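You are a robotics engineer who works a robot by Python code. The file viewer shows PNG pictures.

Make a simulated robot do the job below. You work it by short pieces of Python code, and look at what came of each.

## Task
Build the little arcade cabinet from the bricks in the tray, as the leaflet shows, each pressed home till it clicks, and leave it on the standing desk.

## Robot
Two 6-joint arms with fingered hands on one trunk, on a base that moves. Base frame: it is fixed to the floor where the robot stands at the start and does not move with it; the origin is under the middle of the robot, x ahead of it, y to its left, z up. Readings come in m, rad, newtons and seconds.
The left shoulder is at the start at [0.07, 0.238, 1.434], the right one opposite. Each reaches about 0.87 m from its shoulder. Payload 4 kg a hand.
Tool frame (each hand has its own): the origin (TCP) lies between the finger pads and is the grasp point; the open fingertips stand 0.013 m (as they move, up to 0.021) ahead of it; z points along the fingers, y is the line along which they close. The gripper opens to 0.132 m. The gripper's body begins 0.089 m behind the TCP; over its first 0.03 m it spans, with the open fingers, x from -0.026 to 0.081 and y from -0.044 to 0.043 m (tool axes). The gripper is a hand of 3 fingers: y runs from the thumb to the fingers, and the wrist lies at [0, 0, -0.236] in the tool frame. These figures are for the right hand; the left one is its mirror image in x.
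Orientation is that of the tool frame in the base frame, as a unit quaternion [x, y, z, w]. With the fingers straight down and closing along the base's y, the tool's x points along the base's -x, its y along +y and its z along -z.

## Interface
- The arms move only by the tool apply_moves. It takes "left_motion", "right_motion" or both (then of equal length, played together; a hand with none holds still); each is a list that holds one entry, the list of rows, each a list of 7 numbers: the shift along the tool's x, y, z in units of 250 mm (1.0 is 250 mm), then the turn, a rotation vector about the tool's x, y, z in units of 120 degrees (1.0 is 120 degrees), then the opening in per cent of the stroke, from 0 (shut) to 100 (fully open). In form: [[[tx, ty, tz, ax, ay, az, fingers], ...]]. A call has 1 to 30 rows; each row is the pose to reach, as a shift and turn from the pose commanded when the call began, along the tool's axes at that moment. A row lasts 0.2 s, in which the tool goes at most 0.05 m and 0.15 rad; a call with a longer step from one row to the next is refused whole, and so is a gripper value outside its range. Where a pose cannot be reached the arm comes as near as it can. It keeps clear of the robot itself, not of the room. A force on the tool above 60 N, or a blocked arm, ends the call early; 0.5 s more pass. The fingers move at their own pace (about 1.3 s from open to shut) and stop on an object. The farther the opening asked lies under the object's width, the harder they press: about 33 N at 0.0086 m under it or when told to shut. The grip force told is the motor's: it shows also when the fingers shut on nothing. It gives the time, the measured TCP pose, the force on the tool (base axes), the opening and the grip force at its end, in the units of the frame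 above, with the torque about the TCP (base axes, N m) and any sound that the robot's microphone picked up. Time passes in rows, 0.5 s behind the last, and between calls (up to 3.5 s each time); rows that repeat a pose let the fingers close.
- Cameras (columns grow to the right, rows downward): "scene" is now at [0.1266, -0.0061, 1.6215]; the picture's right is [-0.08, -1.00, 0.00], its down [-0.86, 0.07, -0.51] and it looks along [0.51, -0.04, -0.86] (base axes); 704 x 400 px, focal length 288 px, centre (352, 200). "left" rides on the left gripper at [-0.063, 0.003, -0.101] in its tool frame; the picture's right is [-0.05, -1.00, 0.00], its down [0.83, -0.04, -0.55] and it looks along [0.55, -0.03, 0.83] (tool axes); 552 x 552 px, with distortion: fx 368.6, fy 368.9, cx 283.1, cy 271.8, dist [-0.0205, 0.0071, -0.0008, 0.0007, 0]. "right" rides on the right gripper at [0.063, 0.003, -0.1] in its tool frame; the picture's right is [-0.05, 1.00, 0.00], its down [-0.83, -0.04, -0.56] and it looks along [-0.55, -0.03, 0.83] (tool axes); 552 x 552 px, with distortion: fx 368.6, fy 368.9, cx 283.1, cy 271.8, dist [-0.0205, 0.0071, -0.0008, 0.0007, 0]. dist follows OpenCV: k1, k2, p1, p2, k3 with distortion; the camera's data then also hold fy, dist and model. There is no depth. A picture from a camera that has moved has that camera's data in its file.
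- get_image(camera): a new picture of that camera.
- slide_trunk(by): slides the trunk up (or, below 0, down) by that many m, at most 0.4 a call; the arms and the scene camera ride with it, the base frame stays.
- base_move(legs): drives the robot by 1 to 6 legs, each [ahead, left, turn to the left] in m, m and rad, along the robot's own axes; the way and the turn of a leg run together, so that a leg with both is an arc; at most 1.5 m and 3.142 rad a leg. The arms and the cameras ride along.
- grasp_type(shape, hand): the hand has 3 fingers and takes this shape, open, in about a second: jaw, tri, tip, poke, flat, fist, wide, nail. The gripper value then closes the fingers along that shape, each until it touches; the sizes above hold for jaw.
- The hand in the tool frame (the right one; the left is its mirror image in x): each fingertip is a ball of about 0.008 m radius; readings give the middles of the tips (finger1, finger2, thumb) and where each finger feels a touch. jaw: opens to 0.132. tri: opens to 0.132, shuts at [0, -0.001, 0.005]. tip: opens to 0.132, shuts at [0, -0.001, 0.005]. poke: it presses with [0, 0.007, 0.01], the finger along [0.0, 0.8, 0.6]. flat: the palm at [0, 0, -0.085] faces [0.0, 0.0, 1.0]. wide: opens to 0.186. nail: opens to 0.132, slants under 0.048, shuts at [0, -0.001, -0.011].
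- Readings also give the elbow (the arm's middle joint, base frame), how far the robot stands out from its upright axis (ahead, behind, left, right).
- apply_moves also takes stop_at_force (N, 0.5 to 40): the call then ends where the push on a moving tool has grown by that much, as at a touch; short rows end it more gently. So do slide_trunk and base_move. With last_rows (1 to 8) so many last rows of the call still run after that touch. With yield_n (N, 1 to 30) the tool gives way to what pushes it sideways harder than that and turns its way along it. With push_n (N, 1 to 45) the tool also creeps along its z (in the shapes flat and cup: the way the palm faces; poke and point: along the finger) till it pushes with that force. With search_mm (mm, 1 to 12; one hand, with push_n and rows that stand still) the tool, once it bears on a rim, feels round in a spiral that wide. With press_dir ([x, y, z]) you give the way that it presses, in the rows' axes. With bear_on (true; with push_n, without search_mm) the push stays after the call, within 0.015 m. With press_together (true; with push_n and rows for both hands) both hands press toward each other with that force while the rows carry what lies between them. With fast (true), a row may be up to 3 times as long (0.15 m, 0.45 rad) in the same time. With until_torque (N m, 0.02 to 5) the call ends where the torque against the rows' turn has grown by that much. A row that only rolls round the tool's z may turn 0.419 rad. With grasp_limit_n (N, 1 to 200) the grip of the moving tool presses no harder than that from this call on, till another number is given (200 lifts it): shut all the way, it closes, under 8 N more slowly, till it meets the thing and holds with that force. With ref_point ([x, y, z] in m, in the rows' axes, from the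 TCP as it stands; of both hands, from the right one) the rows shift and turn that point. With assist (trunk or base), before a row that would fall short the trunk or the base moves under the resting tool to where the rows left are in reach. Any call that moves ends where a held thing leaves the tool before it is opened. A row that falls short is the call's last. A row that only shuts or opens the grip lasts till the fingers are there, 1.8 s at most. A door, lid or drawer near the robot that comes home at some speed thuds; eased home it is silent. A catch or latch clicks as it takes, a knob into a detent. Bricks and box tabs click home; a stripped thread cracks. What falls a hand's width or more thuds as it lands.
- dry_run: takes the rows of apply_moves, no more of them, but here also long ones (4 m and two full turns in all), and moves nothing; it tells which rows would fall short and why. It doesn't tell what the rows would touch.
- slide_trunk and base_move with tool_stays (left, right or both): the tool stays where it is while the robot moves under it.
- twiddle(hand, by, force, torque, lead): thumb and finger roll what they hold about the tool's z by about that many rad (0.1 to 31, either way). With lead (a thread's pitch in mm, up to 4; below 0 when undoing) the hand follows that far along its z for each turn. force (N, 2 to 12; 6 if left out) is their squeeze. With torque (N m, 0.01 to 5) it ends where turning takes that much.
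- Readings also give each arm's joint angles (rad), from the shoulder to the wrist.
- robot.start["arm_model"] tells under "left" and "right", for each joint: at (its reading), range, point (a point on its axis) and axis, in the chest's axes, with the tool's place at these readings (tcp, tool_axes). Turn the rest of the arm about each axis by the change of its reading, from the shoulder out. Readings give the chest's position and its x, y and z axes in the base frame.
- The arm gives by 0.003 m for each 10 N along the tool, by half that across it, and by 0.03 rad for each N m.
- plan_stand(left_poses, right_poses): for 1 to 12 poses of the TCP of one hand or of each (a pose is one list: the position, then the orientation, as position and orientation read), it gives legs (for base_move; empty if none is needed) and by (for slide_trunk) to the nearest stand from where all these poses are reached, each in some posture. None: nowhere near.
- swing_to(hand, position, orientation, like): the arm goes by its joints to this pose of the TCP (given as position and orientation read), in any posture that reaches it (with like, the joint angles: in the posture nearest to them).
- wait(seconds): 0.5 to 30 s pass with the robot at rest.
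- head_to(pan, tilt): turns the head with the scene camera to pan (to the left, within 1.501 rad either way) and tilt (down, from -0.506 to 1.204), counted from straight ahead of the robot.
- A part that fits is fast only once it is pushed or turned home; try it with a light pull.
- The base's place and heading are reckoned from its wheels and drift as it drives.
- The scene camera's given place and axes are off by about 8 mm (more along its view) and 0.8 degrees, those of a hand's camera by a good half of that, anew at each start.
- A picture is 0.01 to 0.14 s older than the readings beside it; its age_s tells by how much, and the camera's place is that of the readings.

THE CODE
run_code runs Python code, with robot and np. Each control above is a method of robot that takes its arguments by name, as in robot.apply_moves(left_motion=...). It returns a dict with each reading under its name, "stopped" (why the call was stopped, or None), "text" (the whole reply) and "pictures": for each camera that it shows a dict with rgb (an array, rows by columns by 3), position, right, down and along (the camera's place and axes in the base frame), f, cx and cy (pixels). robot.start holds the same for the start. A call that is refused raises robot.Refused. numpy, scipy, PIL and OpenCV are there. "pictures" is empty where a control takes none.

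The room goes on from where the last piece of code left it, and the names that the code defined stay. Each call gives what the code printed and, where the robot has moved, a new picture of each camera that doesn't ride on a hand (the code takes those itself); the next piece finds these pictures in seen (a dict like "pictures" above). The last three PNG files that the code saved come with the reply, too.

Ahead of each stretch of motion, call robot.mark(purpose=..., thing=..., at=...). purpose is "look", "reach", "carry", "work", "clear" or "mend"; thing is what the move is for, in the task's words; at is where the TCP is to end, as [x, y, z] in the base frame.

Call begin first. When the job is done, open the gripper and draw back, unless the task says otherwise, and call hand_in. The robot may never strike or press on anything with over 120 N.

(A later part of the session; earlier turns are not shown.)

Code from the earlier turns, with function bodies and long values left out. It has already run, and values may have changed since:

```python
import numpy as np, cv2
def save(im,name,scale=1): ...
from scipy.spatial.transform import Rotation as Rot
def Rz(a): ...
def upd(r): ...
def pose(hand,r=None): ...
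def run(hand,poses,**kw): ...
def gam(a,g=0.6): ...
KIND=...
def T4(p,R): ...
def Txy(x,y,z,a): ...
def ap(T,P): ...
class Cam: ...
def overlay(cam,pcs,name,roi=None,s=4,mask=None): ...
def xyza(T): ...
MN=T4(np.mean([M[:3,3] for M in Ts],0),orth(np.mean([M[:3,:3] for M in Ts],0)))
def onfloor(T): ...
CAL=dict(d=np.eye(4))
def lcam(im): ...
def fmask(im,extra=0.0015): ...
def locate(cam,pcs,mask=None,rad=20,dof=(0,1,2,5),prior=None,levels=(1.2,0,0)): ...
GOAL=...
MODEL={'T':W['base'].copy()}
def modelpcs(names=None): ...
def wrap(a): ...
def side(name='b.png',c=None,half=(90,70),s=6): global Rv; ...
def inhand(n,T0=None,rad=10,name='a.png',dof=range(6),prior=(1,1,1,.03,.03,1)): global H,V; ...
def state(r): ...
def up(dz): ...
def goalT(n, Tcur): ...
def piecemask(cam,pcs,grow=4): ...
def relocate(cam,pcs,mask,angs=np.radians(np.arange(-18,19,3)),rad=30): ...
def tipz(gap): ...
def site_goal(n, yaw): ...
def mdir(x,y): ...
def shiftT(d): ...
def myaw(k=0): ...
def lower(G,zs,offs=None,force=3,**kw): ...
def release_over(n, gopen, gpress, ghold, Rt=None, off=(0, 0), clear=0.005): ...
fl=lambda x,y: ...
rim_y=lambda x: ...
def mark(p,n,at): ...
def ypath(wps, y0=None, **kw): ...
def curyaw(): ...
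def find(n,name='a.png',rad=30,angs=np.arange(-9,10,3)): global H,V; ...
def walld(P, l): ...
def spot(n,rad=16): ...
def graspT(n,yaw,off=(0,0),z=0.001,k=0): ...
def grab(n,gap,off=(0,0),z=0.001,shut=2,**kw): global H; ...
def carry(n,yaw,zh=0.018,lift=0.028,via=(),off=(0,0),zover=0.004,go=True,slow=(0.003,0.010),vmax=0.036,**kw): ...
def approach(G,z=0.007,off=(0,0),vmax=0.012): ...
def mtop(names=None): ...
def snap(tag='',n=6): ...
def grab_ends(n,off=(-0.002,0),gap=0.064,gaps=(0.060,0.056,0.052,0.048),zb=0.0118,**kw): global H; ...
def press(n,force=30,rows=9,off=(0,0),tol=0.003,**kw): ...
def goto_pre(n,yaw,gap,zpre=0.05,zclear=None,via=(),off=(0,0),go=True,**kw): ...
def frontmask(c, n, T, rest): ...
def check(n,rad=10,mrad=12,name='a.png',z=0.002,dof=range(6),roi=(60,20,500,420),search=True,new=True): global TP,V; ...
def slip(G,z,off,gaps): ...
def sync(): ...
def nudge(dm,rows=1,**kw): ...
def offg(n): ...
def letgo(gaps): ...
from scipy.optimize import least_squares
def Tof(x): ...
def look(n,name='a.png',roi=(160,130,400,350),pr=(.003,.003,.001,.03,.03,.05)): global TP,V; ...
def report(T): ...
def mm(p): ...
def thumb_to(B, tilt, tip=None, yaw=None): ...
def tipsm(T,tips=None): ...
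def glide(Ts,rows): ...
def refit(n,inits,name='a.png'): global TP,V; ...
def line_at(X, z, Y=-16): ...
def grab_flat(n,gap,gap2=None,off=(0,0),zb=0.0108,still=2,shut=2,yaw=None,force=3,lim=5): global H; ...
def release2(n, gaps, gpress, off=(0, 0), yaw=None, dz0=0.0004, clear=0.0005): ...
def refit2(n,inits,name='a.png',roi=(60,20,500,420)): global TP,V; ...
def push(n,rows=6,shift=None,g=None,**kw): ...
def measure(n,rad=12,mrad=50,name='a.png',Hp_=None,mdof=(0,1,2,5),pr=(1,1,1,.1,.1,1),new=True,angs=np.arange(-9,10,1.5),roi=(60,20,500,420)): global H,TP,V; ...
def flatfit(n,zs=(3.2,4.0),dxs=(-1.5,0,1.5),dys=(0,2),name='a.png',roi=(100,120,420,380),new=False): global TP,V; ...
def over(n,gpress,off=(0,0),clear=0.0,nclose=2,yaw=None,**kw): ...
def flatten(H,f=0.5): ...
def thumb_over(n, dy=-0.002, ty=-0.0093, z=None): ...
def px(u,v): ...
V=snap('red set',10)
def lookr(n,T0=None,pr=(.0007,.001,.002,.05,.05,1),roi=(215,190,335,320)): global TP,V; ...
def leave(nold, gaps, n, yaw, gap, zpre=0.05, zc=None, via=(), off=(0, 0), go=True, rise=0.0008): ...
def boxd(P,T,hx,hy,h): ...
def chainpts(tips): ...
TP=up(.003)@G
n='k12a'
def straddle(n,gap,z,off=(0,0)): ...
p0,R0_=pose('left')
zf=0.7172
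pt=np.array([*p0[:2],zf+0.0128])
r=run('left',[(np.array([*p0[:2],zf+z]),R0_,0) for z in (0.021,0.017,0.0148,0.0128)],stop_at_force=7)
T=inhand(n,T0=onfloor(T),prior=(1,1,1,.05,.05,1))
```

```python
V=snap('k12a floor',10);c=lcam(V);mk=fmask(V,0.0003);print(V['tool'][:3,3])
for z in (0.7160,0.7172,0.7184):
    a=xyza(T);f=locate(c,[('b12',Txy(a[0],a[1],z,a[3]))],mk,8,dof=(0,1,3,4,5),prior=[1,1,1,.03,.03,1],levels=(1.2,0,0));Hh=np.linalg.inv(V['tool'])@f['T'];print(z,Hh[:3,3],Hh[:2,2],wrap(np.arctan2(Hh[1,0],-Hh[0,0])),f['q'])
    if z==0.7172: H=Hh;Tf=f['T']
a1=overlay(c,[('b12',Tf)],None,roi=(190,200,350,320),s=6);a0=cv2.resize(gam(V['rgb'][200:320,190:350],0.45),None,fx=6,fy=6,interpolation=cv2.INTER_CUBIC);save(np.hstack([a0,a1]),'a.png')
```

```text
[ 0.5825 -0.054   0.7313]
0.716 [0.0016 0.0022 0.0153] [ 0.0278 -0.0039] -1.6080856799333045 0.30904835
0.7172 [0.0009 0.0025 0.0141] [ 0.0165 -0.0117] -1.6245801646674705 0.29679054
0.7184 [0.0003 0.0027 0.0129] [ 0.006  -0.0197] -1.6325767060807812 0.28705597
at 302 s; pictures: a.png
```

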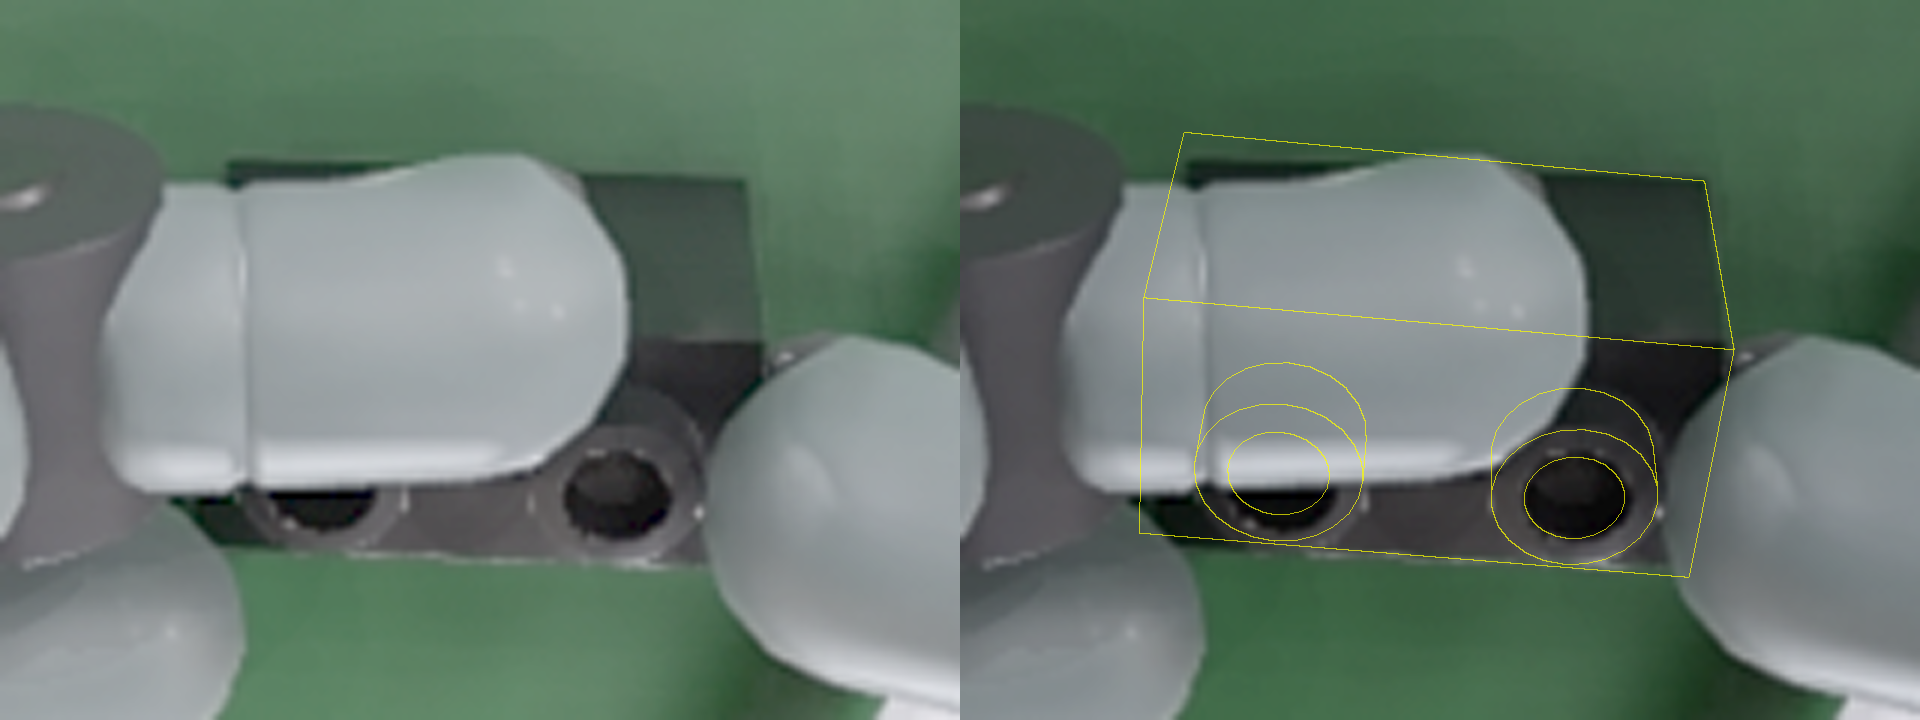

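```python
def fmask2(V,T,k,grow=8,thr=62):
    c=lcam(V);mk=fmask(V,0.001);a=cv2.GaussianBlur(V['rgb'].astype(np.float32),(0,0),0.7)
    grey=(a.min(2)>thr)&((a.max(2)-a.min(2))<0.35*a.max(2))
    grey=cv2.morphologyEx(grey.astype(np.uint8),cv2.MORPH_OPEN,np.ones((4,4),np.uint8));grey=cv2.dilate(grey,np.ones((6,6),np.uint8))>0
    near=~piecemask(c,[(k,T)],grow)
    return mk|(near&~grey)
print(V['rgb'][245,260],V['rgb'][228,300],V['rgb'][240,305],V['rgb'][287,265],V['rgb'][250,205])
mk=fmask2(V,Tf,'b12');mk[:,:222]=False
for z in (0.7160,0.7172,0.7184):
    a=xyza(T);f=locate(c,[('b12',Txy(a[0],a[1],z,a[3]+0.03))],mk,8,dof=(0,1,3,4,5),prior=[1,1,1,.05,.05,1],levels=(1.2,0,0));Hh=np.linalg.inv(V['tool'])@f['T'];print(z,Hh[:3,3],Hh[:2,2],wrap(np.arctan2(Hh[1,0],-Hh[0,0])),f['q'])
    if z==0.7172: H=Hh;Tf=f['T']
a1=overlay(c,[('b12',Tf)],None,roi=(190,200,350,320),s=6,mask=mk);save(np.hstack([a0,a1]),'a.png')
```

```text
[102 111 115] [21 37 25] [14 21 17] [21 19 21] [36 35 38]
0.716 [0.0022 0.0017 0.0153] [0.0235 0.0145] -1.5430546040183162 0.37717944
0.7172 [0.0017 0.0017 0.0141] [0.0067 0.0179] -1.5402710566438698 0.35483712
0.7184 [0.0012 0.0019 0.0129] [-0.0099  0.0149] -1.5453521774370884 0.32829177
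at 302 s; pictures: a.png
```

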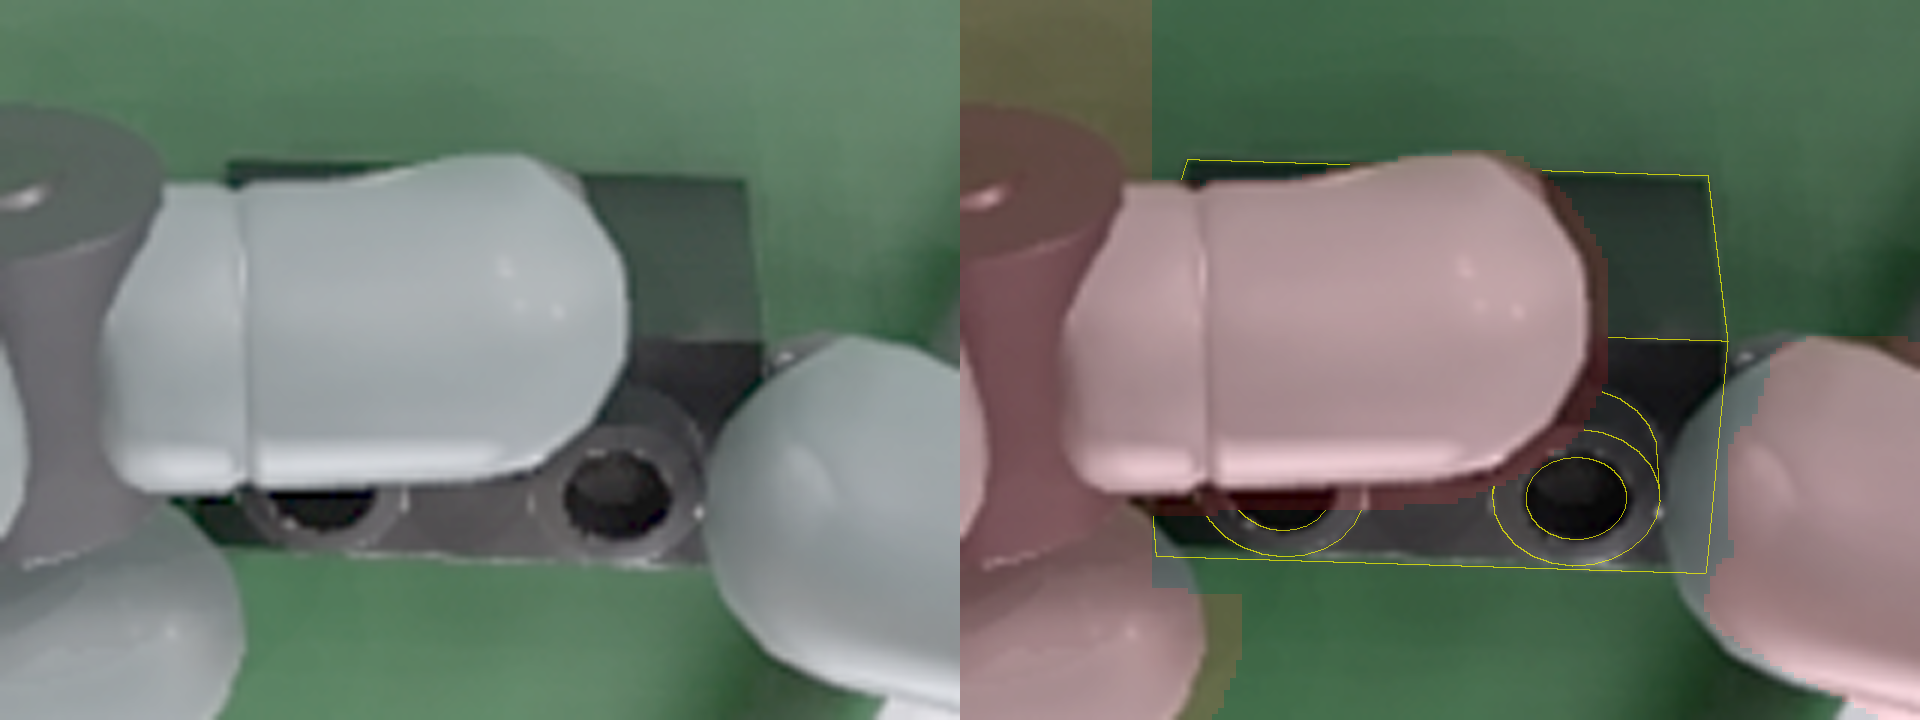

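```python
def Hrot(H,da): return T4(H[:3,3],Rz(da)@H[:3,:3])
H=T4([0.0019,0.0017,0.0145],H[:3,:3]);Ht=Hrot(H,0.012)
if abs(wrap(np.arctan2(Ht[1,0],-Ht[0,0]))+1.553)>0.01: Ht=Hrot(H,-0.012)
H=flatten(Ht,0.3);print(wrap(np.arctan2(H[1,0],-H[0,0])),H[:3,3],H[:2,2]);H_k12a=H.copy();Vref=V
r=carry(n,myaw(0),zh=0.012,lift=0.035,zover=0.006,vmax=0.03)
def mmodel(rad=40,angs=np.arange(-6,7,1.5),extra=None):
    c=lcam(V);m2=fmask(V)&piecemask(c,[(KIND[n],V['tool']@H)],6);M0=MODEL['T'].copy()
    if rad: MODEL['T']=relocate(c,modelpcs(),m2,np.radians(angs),rad)@MODEL['T']
    g=locate(c,modelpcs(),m2,0,prior=[.003,.003,.0015,1,1,.03],levels=(2,1.2,0,0));MODEL['T']=g['D']@MODEL['T']
    print('model',xyza(MODEL['T']),'moved',xyza(MODEL['T'])-xyza(M0),'q',round(float(g['q']),2))
def relg():
    E=np.linalg.inv(MODEL['T'])@TP;G_=np.linalg.inv(MODEL['T'])@goalT(n,TP);print('piece vs goal',np.round((E[:3,3]-G_[:3,3])*1000,2),'rot',Rot.from_matrix(E[:3,:3]@G_[:3,:3].T).as_rotvec())
def pair(pcs,roi=(170,170,370,340),s=5,g=0.45,name='a.png'):
    x0,y0,x1,y1=roi;a1=overlay(lcam(V),pcs,None,roi=roi,s=s);a0=cv2.resize(gam(V['rgb'][y0:y1,x0:x1],g),None,fx=s,fy=s,interpolation=cv2.INTER_CUBIC);save(np.hstack([a0,a1]),name)
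if isinstance(r,dict):
    V=snap('k12a hover',10);mmodel();TP=V['tool']@H;relg();pair(modelpcs()+[(KIND[n],TP)]);side('b.png',half=(60,45),s=8)
```

```text
-1.552242784904471 [0.0019 0.0017 0.0145] [0.0045 0.0126]
t 305.0 stop None p [ 0.8423 -0.1226  0.8303] q [0.411 0.911 0.007 0.   ] F [-0.6, 0.2, 0.2] w 0.0125 gf 4.9 chest z 1.3793
   > left_touch: [-, [0.0064, 0.0161, -0.0028], [0.0046, -0.0162, -0.0023]]
   > left joints allow a turn about the tool's z of: [3.84, -1.92]
  t 305.0 F [-0.6, 0.2, 0.2] w 0.0125 gf 4.9 tips [[-11.4, 1.8, -12.1], [12.1, 21.3, -10.8], [-0.4, -21.3, -11.2]] touch [None, [0.0064, 0.0161, -0.0028], [0.0046, -0.0162, -0.0023]]
model [ 0.8154 -0.1119  0.7176 -0.8308] moved [ 0.001  -0.0012  0.0008  0.0024] q 0.61
piece vs goal [-0.24 -2.89 10.02] rot [ 0.0013 -0.0019  0.001 ]
at 305 s; pictures: scene, a.png, b.png
```

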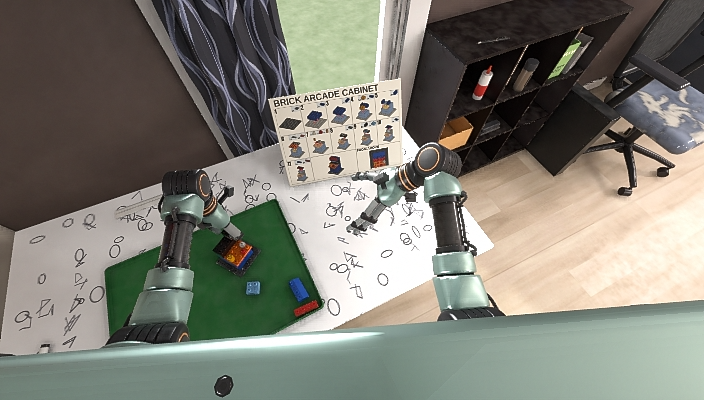

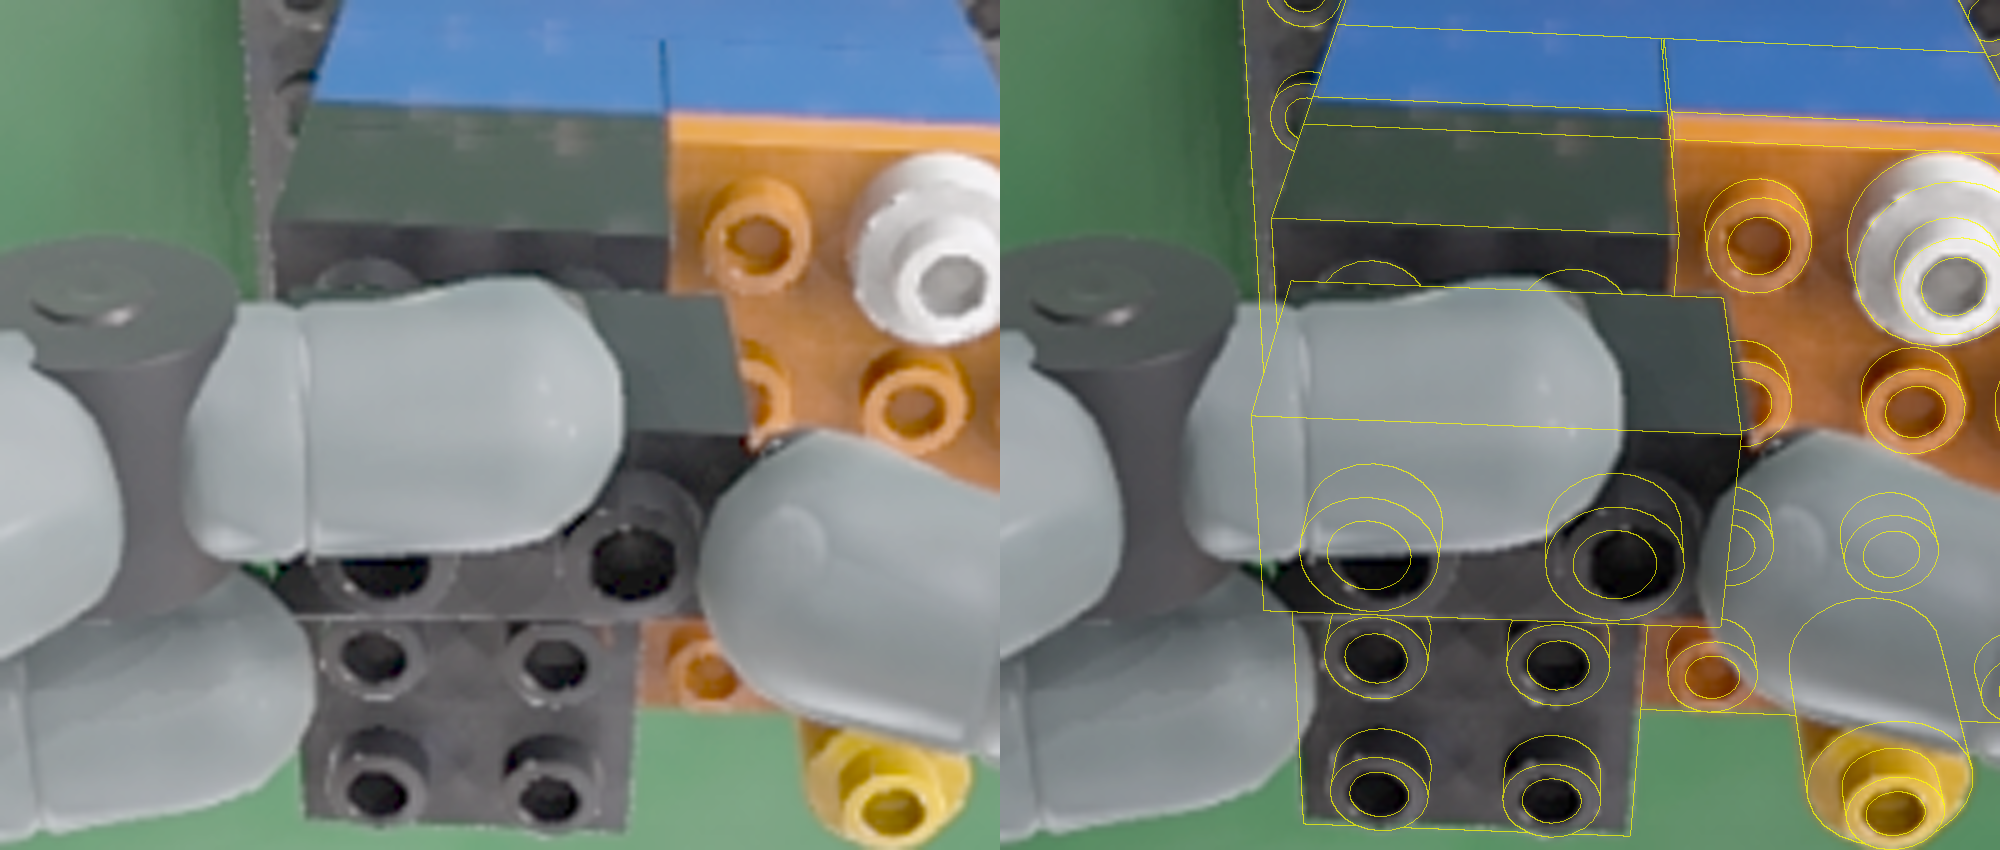

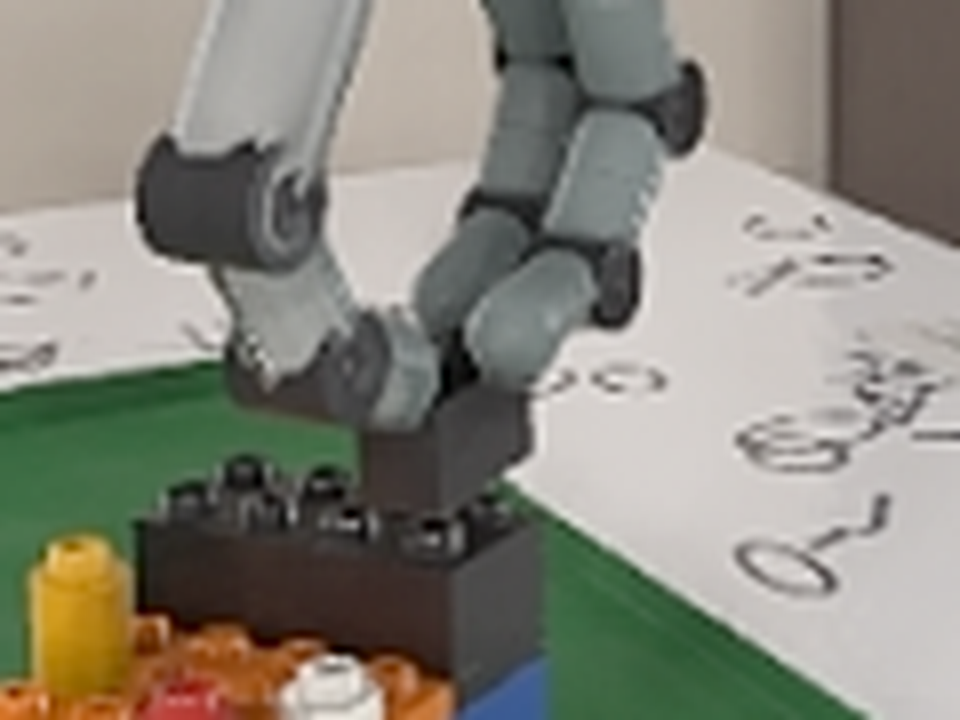

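```python
def pnp(V,H0,pts,lines,org,s,zs=0.0008,tilts=0.2):
    # pts: (point in tool-aligned piece axes, crop pixel); lines: (two piece points, crop pixel on that edge)
    ct=Cam(V,MN@CAL['d'])
    def T_(x): return T4(x[:3],Rot.from_rotvec(x[3:]).as_matrix())
    px=lambda p:np.array(org)+(np.array(p)+0.5)/s-0.5
    def f(x):
        T=T_(x);e=[]
        for P,p in pts: e+=list(ct.proj(ap(T,np.array(P)/1000))[0]-px(p))
        for A,B,p in lines:
            a,b=ct.proj(ap(T,np.array([A,B])/1000));d=(b-a)/np.linalg.norm(b-a);q=px(p)-a;e.append(d[0]*q[1]-d[1]*q[0])
        return np.r_[np.array(e)/0.5,(x[2]-H0[2,3])/zs,x[3:5]/tilts]
    sres=least_squares(f,np.r_[H0[:3,3],0,0,0],x_scale=[.001]*3+[.03]*3);print('pnp',sres.x,'res',np.round(sres.fun,1))
    return T_(sres.x)
hx,hy=7.8,15.8
pts=[((0,-8,-23.2),(632,566)),((0,8,-23.2),(384,565)),((-hx,-hy,0),(726,296)),((-hx,-hy,-19.2),(750,435))]
lines=[((hx,-hy,-19.2),(hx,hy,-19.2),p) for p in((330,619),(690,617))]+[((-hx,-hy,0),(-hx,hy,0),p) for p in((600,294),(320,290))]+[((-hx,-hy,-19.2),(-hx,hy,-19.2),(630,431))]
Tn=pnp(V,H,pts,lines,(170,170),5)
B12=T4([0,0,0],np.array([[0,1,0],[1,0,0],[0,0,-1.]]))
H=Tn@B12;TP=V['tool']@H;relg();pair(modelpcs()+[(KIND[n],TP)])
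```

```text
pnp [ 0.0024  0.0012  0.0151 -0.0134 -0.0184 -0.0386] res [-0.9 -0.3  0.7 -0.5 -0.2 -0.7  0.4 -0.7  0.2  1.9 -0.4  0.1  0.5  0.8 -0.1 -0.1]
piece vs goal [-0.74 -3.37  9.38] rot [ 0.0273 -0.0163  0.0208]
at 305 s; pictures: a.png
```

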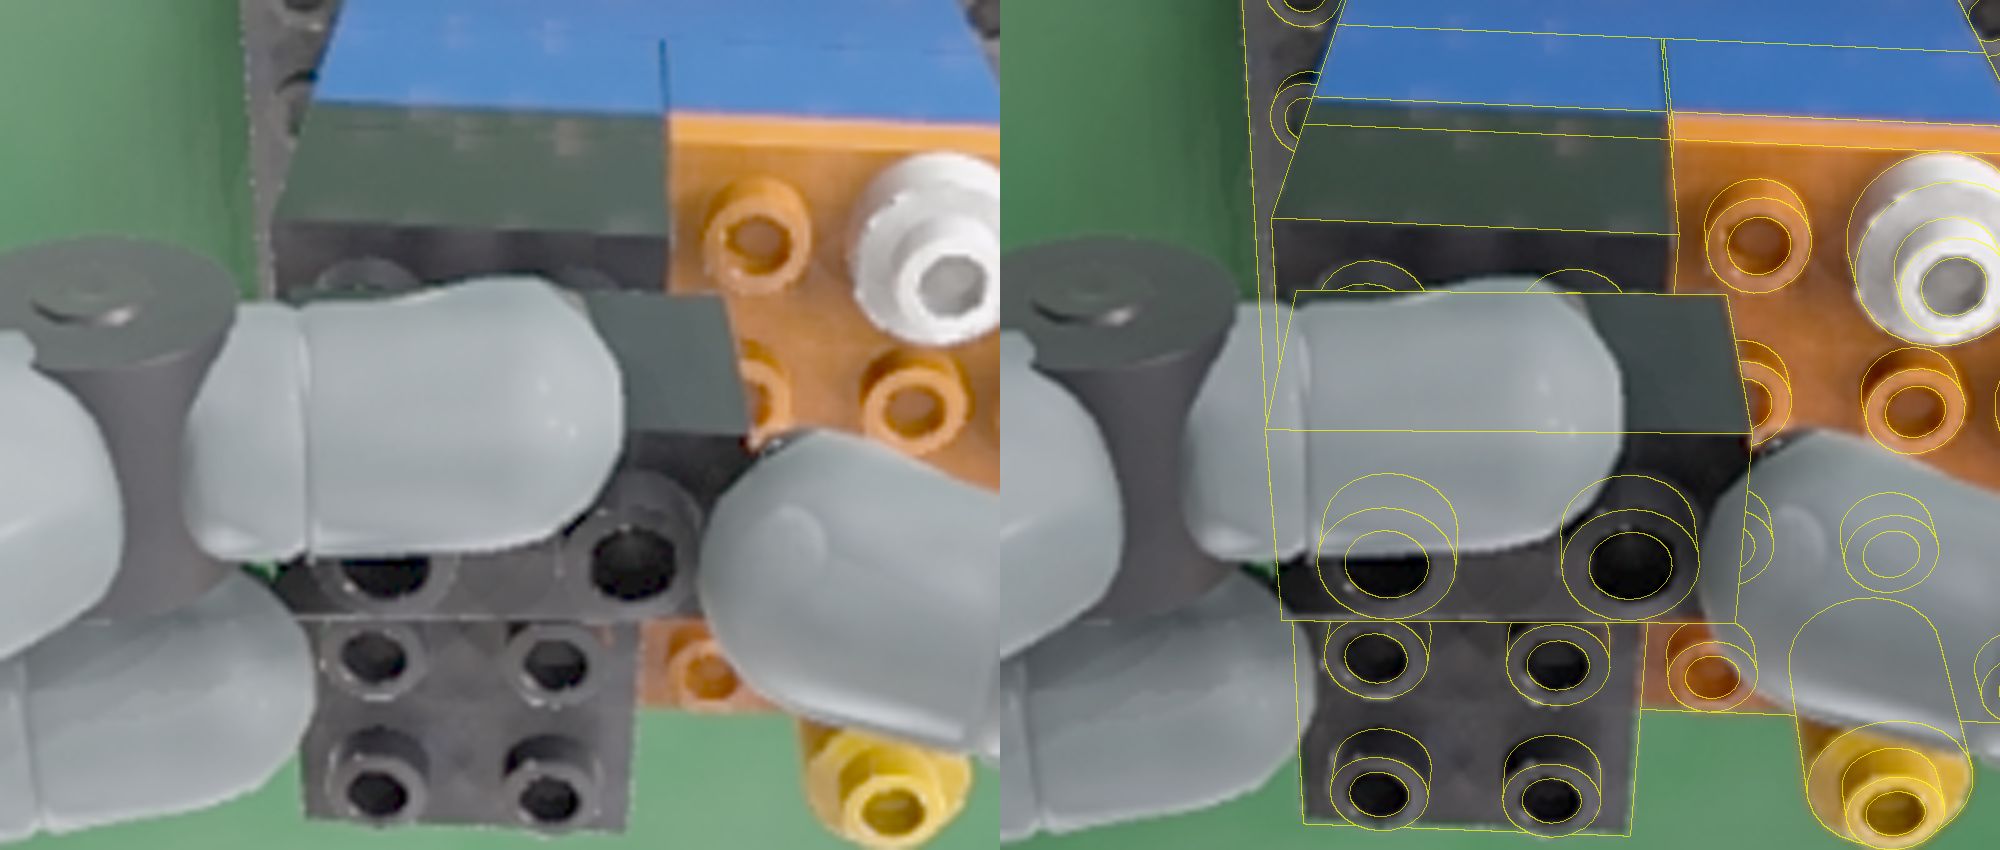

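```python
G=goalT(n,TP)
r=lower(G,[0.0075,0.006,0.0047,0.0035,0.0024],force=1.5)
V=snap('k12a set',10);mmodel(0);TP=V['tool']@H;relg();pair(modelpcs()+[(KIND[n],TP)]);side('b.png',half=(48,36),s=10)
```

```text
t 306.3 stop None p [ 0.8451 -0.1194  0.8229] q [ 0.422  0.906 -0.005 -0.01 ] F [0.0, -0.3, 0.3] w 0.0125 gf 4.3 chest z 1.3793
   > left_touch: [-, [0.0066, 0.0157, -0.0038], [0.0043, -0.0164, -0.0025]]
   > left joints allow a turn about the tool's z of: [3.84, -1.92]
  t 306.3 F [0.0, -0.3, 0.3] w 0.0125 gf 4.3 tips [[-11.4, 1.8, -12.1], [12.1, 21.3, -10.8], [-0.4, -21.3, -11.2]] touch [None, [0.0066, 0.0157, -0.0038], [0.0043, -0.0164, -0.0025]]
model [ 0.8151 -0.1116  0.7165 -0.8335] moved [-0.0003  0.0003 -0.0011 -0.0027] q 0.61
piece vs goal [-0.78  1.41  2.71] rot [-0.0044 -0.0077  0.0007]
at 306 s; pictures: scene, a.png, b.png
```

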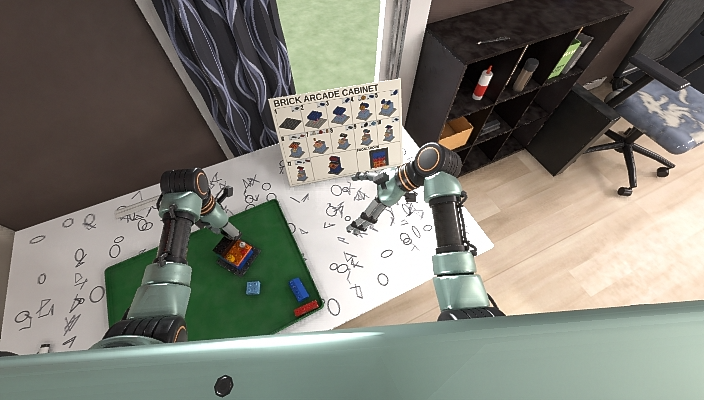

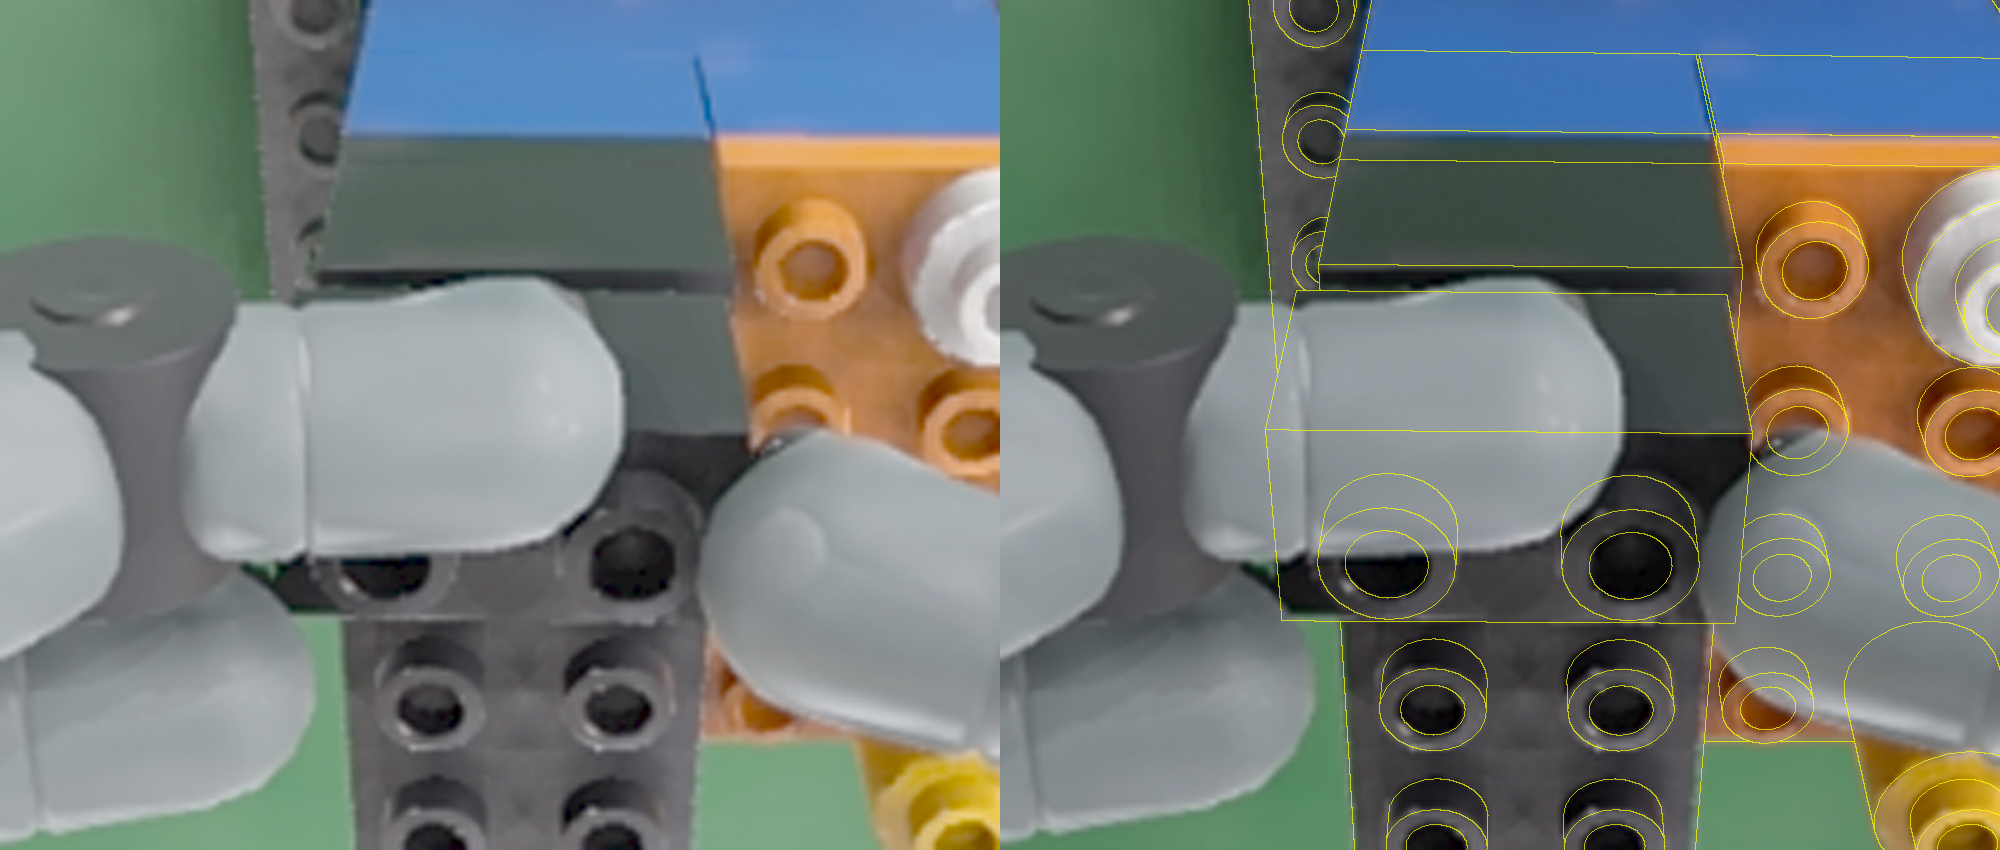

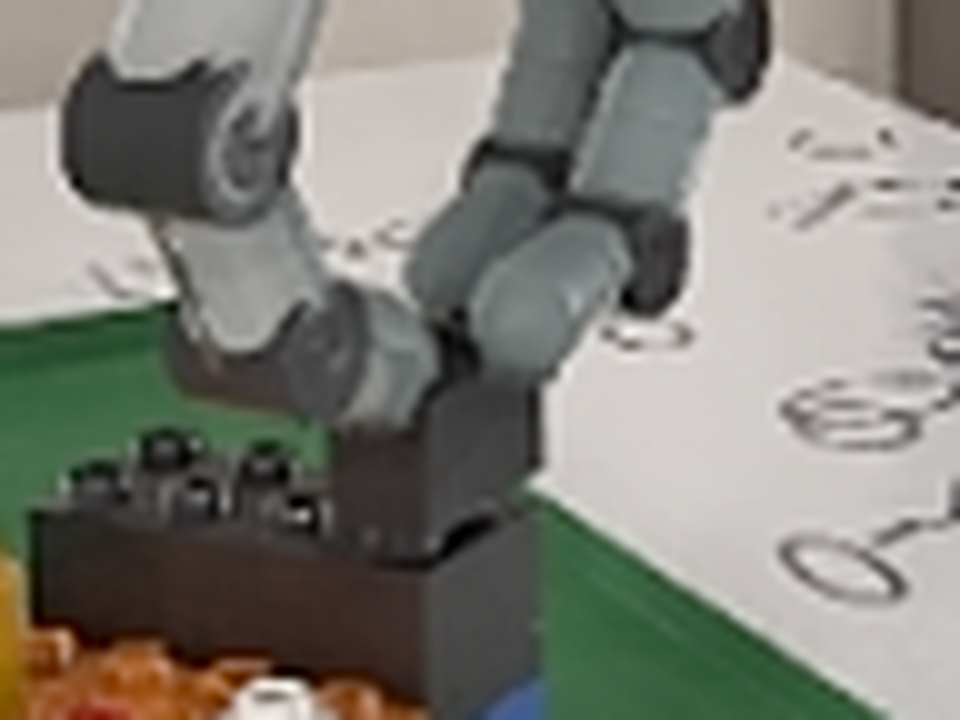

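```python
def along(H,dz):
    o=(MN@CAL['d'])[:3,3];c=H[:3,3]+H[:3,2]*0.012;v=(c-o)/(c-o)[2];return T4(H[:3,3]+v*dz,H[:3,:3])
H=along(H,-0.0015);TP=V['tool']@H;relg();G=goalT(n,TP)
r=lower(G,[0.0040,0.0030,0.0020],offs=[(0,0.0003)]*3,force=1.5)
V=snap('k12a set',10);mmodel(0);TP=V['tool']@H;relg();pair(modelpcs()+[(KIND[n],TP)]);side('b.png',half=(48,36),s=10)
```

```text
piece vs goal [0.18 1.4  4.2 ] rot [-0.0044 -0.0077  0.0007]
t 307.6 stop stopped in row 3 (left hand): the force on the tool changed by as much as was asked; the commanded pose now lies on the row's line, as far along as the tool got p [ 0.846  -0.1201  0.8227] q [ 0.421  0.907 -0.001 -0.015] F [-0.5, 0.1, -0.9] w 0.0121 gf 5.1 chest z 1.3792
   > left_touch: [-, [0.0061, 0.0168, -0.003], [0.0051, -0.0149, -0.0023]]
   > left joints allow a turn about the tool's z of: [3.84, -1.92]
   > stopped in row 3 (left hand): the force on the tool changed by as much as was asked; the commanded pose now lies on the row's line, as far along as the tool got
  t 307.6 F [-0.5, 0.1, -0.9] w 0.0121 gf 5.1 tips [[-11.4, 1.8, -12.1], [11.9, 21.1, -10.1], [-0.3, -20.1, -10.8]] touch [None, [0.0061, 0.0168, -0.003], [0.0051, -0.0149, -0.0023]]
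model [ 0.8153 -0.11    0.7156 -0.8337] moved [ 0.0002  0.0016 -0.0009 -0.0003] q 0.62
piece vs goal [ 0.16 -0.3   3.67] rot [-0.0009  0.0075  0.0016]
at 308 s; pictures: scene, a.png, b.png
```

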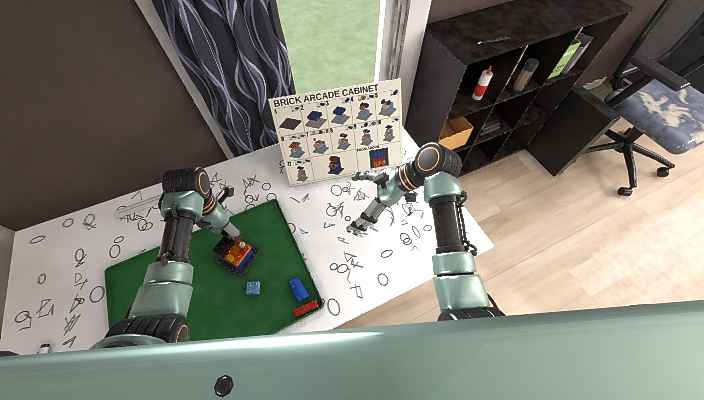

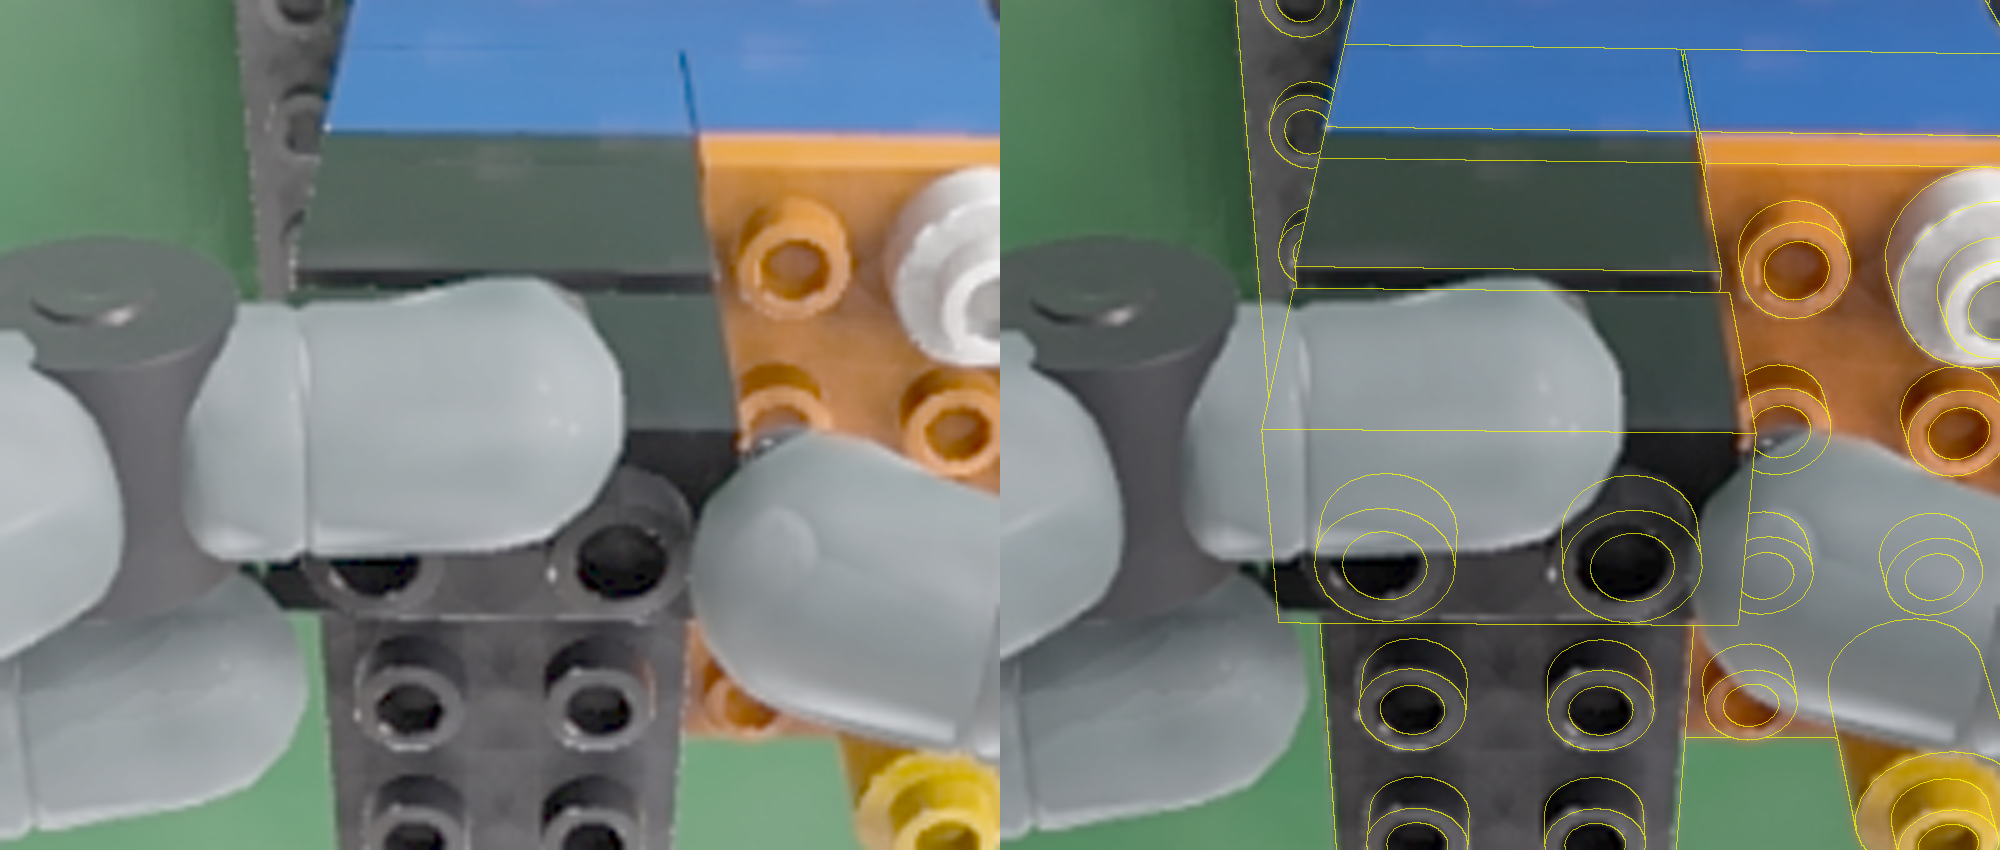

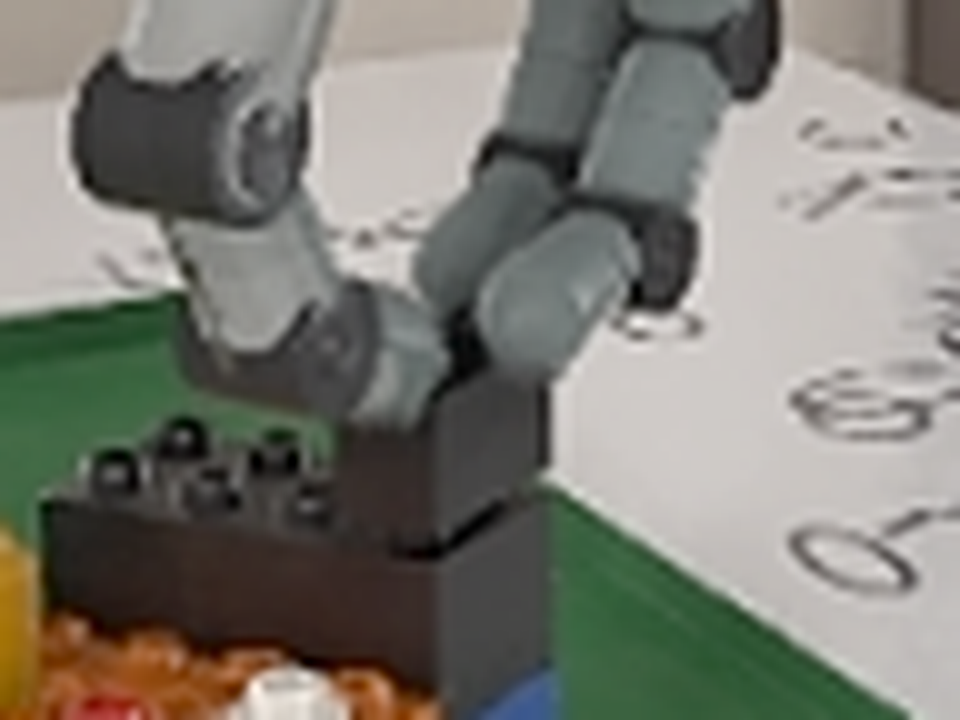

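```python
mark('work',n,pose('left')[0]-[0,0,0.004])
r=push(12,rows=6,grasp_limit_n=8);print('click' in r['text'])
V=snap('k12a pressed',10);mmodel(10,np.array([0]));TP=goalT(n,TP);Gm=GOAL[n];print(tipsm(V['tool']));pair(modelpcs()+[(KIND[n],TP)]);side('b.png',half=(48,36),s=10)
```

```text
t 308.9 stop None p [ 0.8447 -0.1201  0.8183] q [ 0.421  0.907  0.001 -0.013] F [-3.1, 0.2, 11.7] w 0.0123 gf 7.9 chest z 1.3807
   > left_mean force: [-1.66, 0.61, 7.33]
   > left_touch: [-, [0.0076, 0.0162, -0.0039], [0.0045, -0.0147, -0.0027]]
   > right_mean force: [0.2, -0.02, -0.04]
   > left joints allow a turn about the tool's z of: [3.84, -2.094]
   > heard: click
   tips [[-0.0119, -0.0008, -0.0123], [0.0121, 0.022, -0.0114], [0.0003, -0.02, -0.0124]]
  t 308.9 F [-3.1, 0.2, 11.7] w 0.0123 gf 7.9 tips [[-11.9, -0.8, -12.3], [12.1, 22.0, -11.4], [0.3, -20.0, -12.4]] touch [None, [0.0076, 0.0162, -0.0039], [0.0045, -0.0147, -0.0027]]
True
model [ 0.8154 -0.1115  0.7183 -0.8365] moved [ 0.0001 -0.0015  0.0027 -0.0027] q 0.61
[[37.9, 13.3, 24.6], [14.6, 36.9, 24.0], [25.0, -5.5, 25.2]]
at 309 s; pictures: scene, a.png, b.png
```

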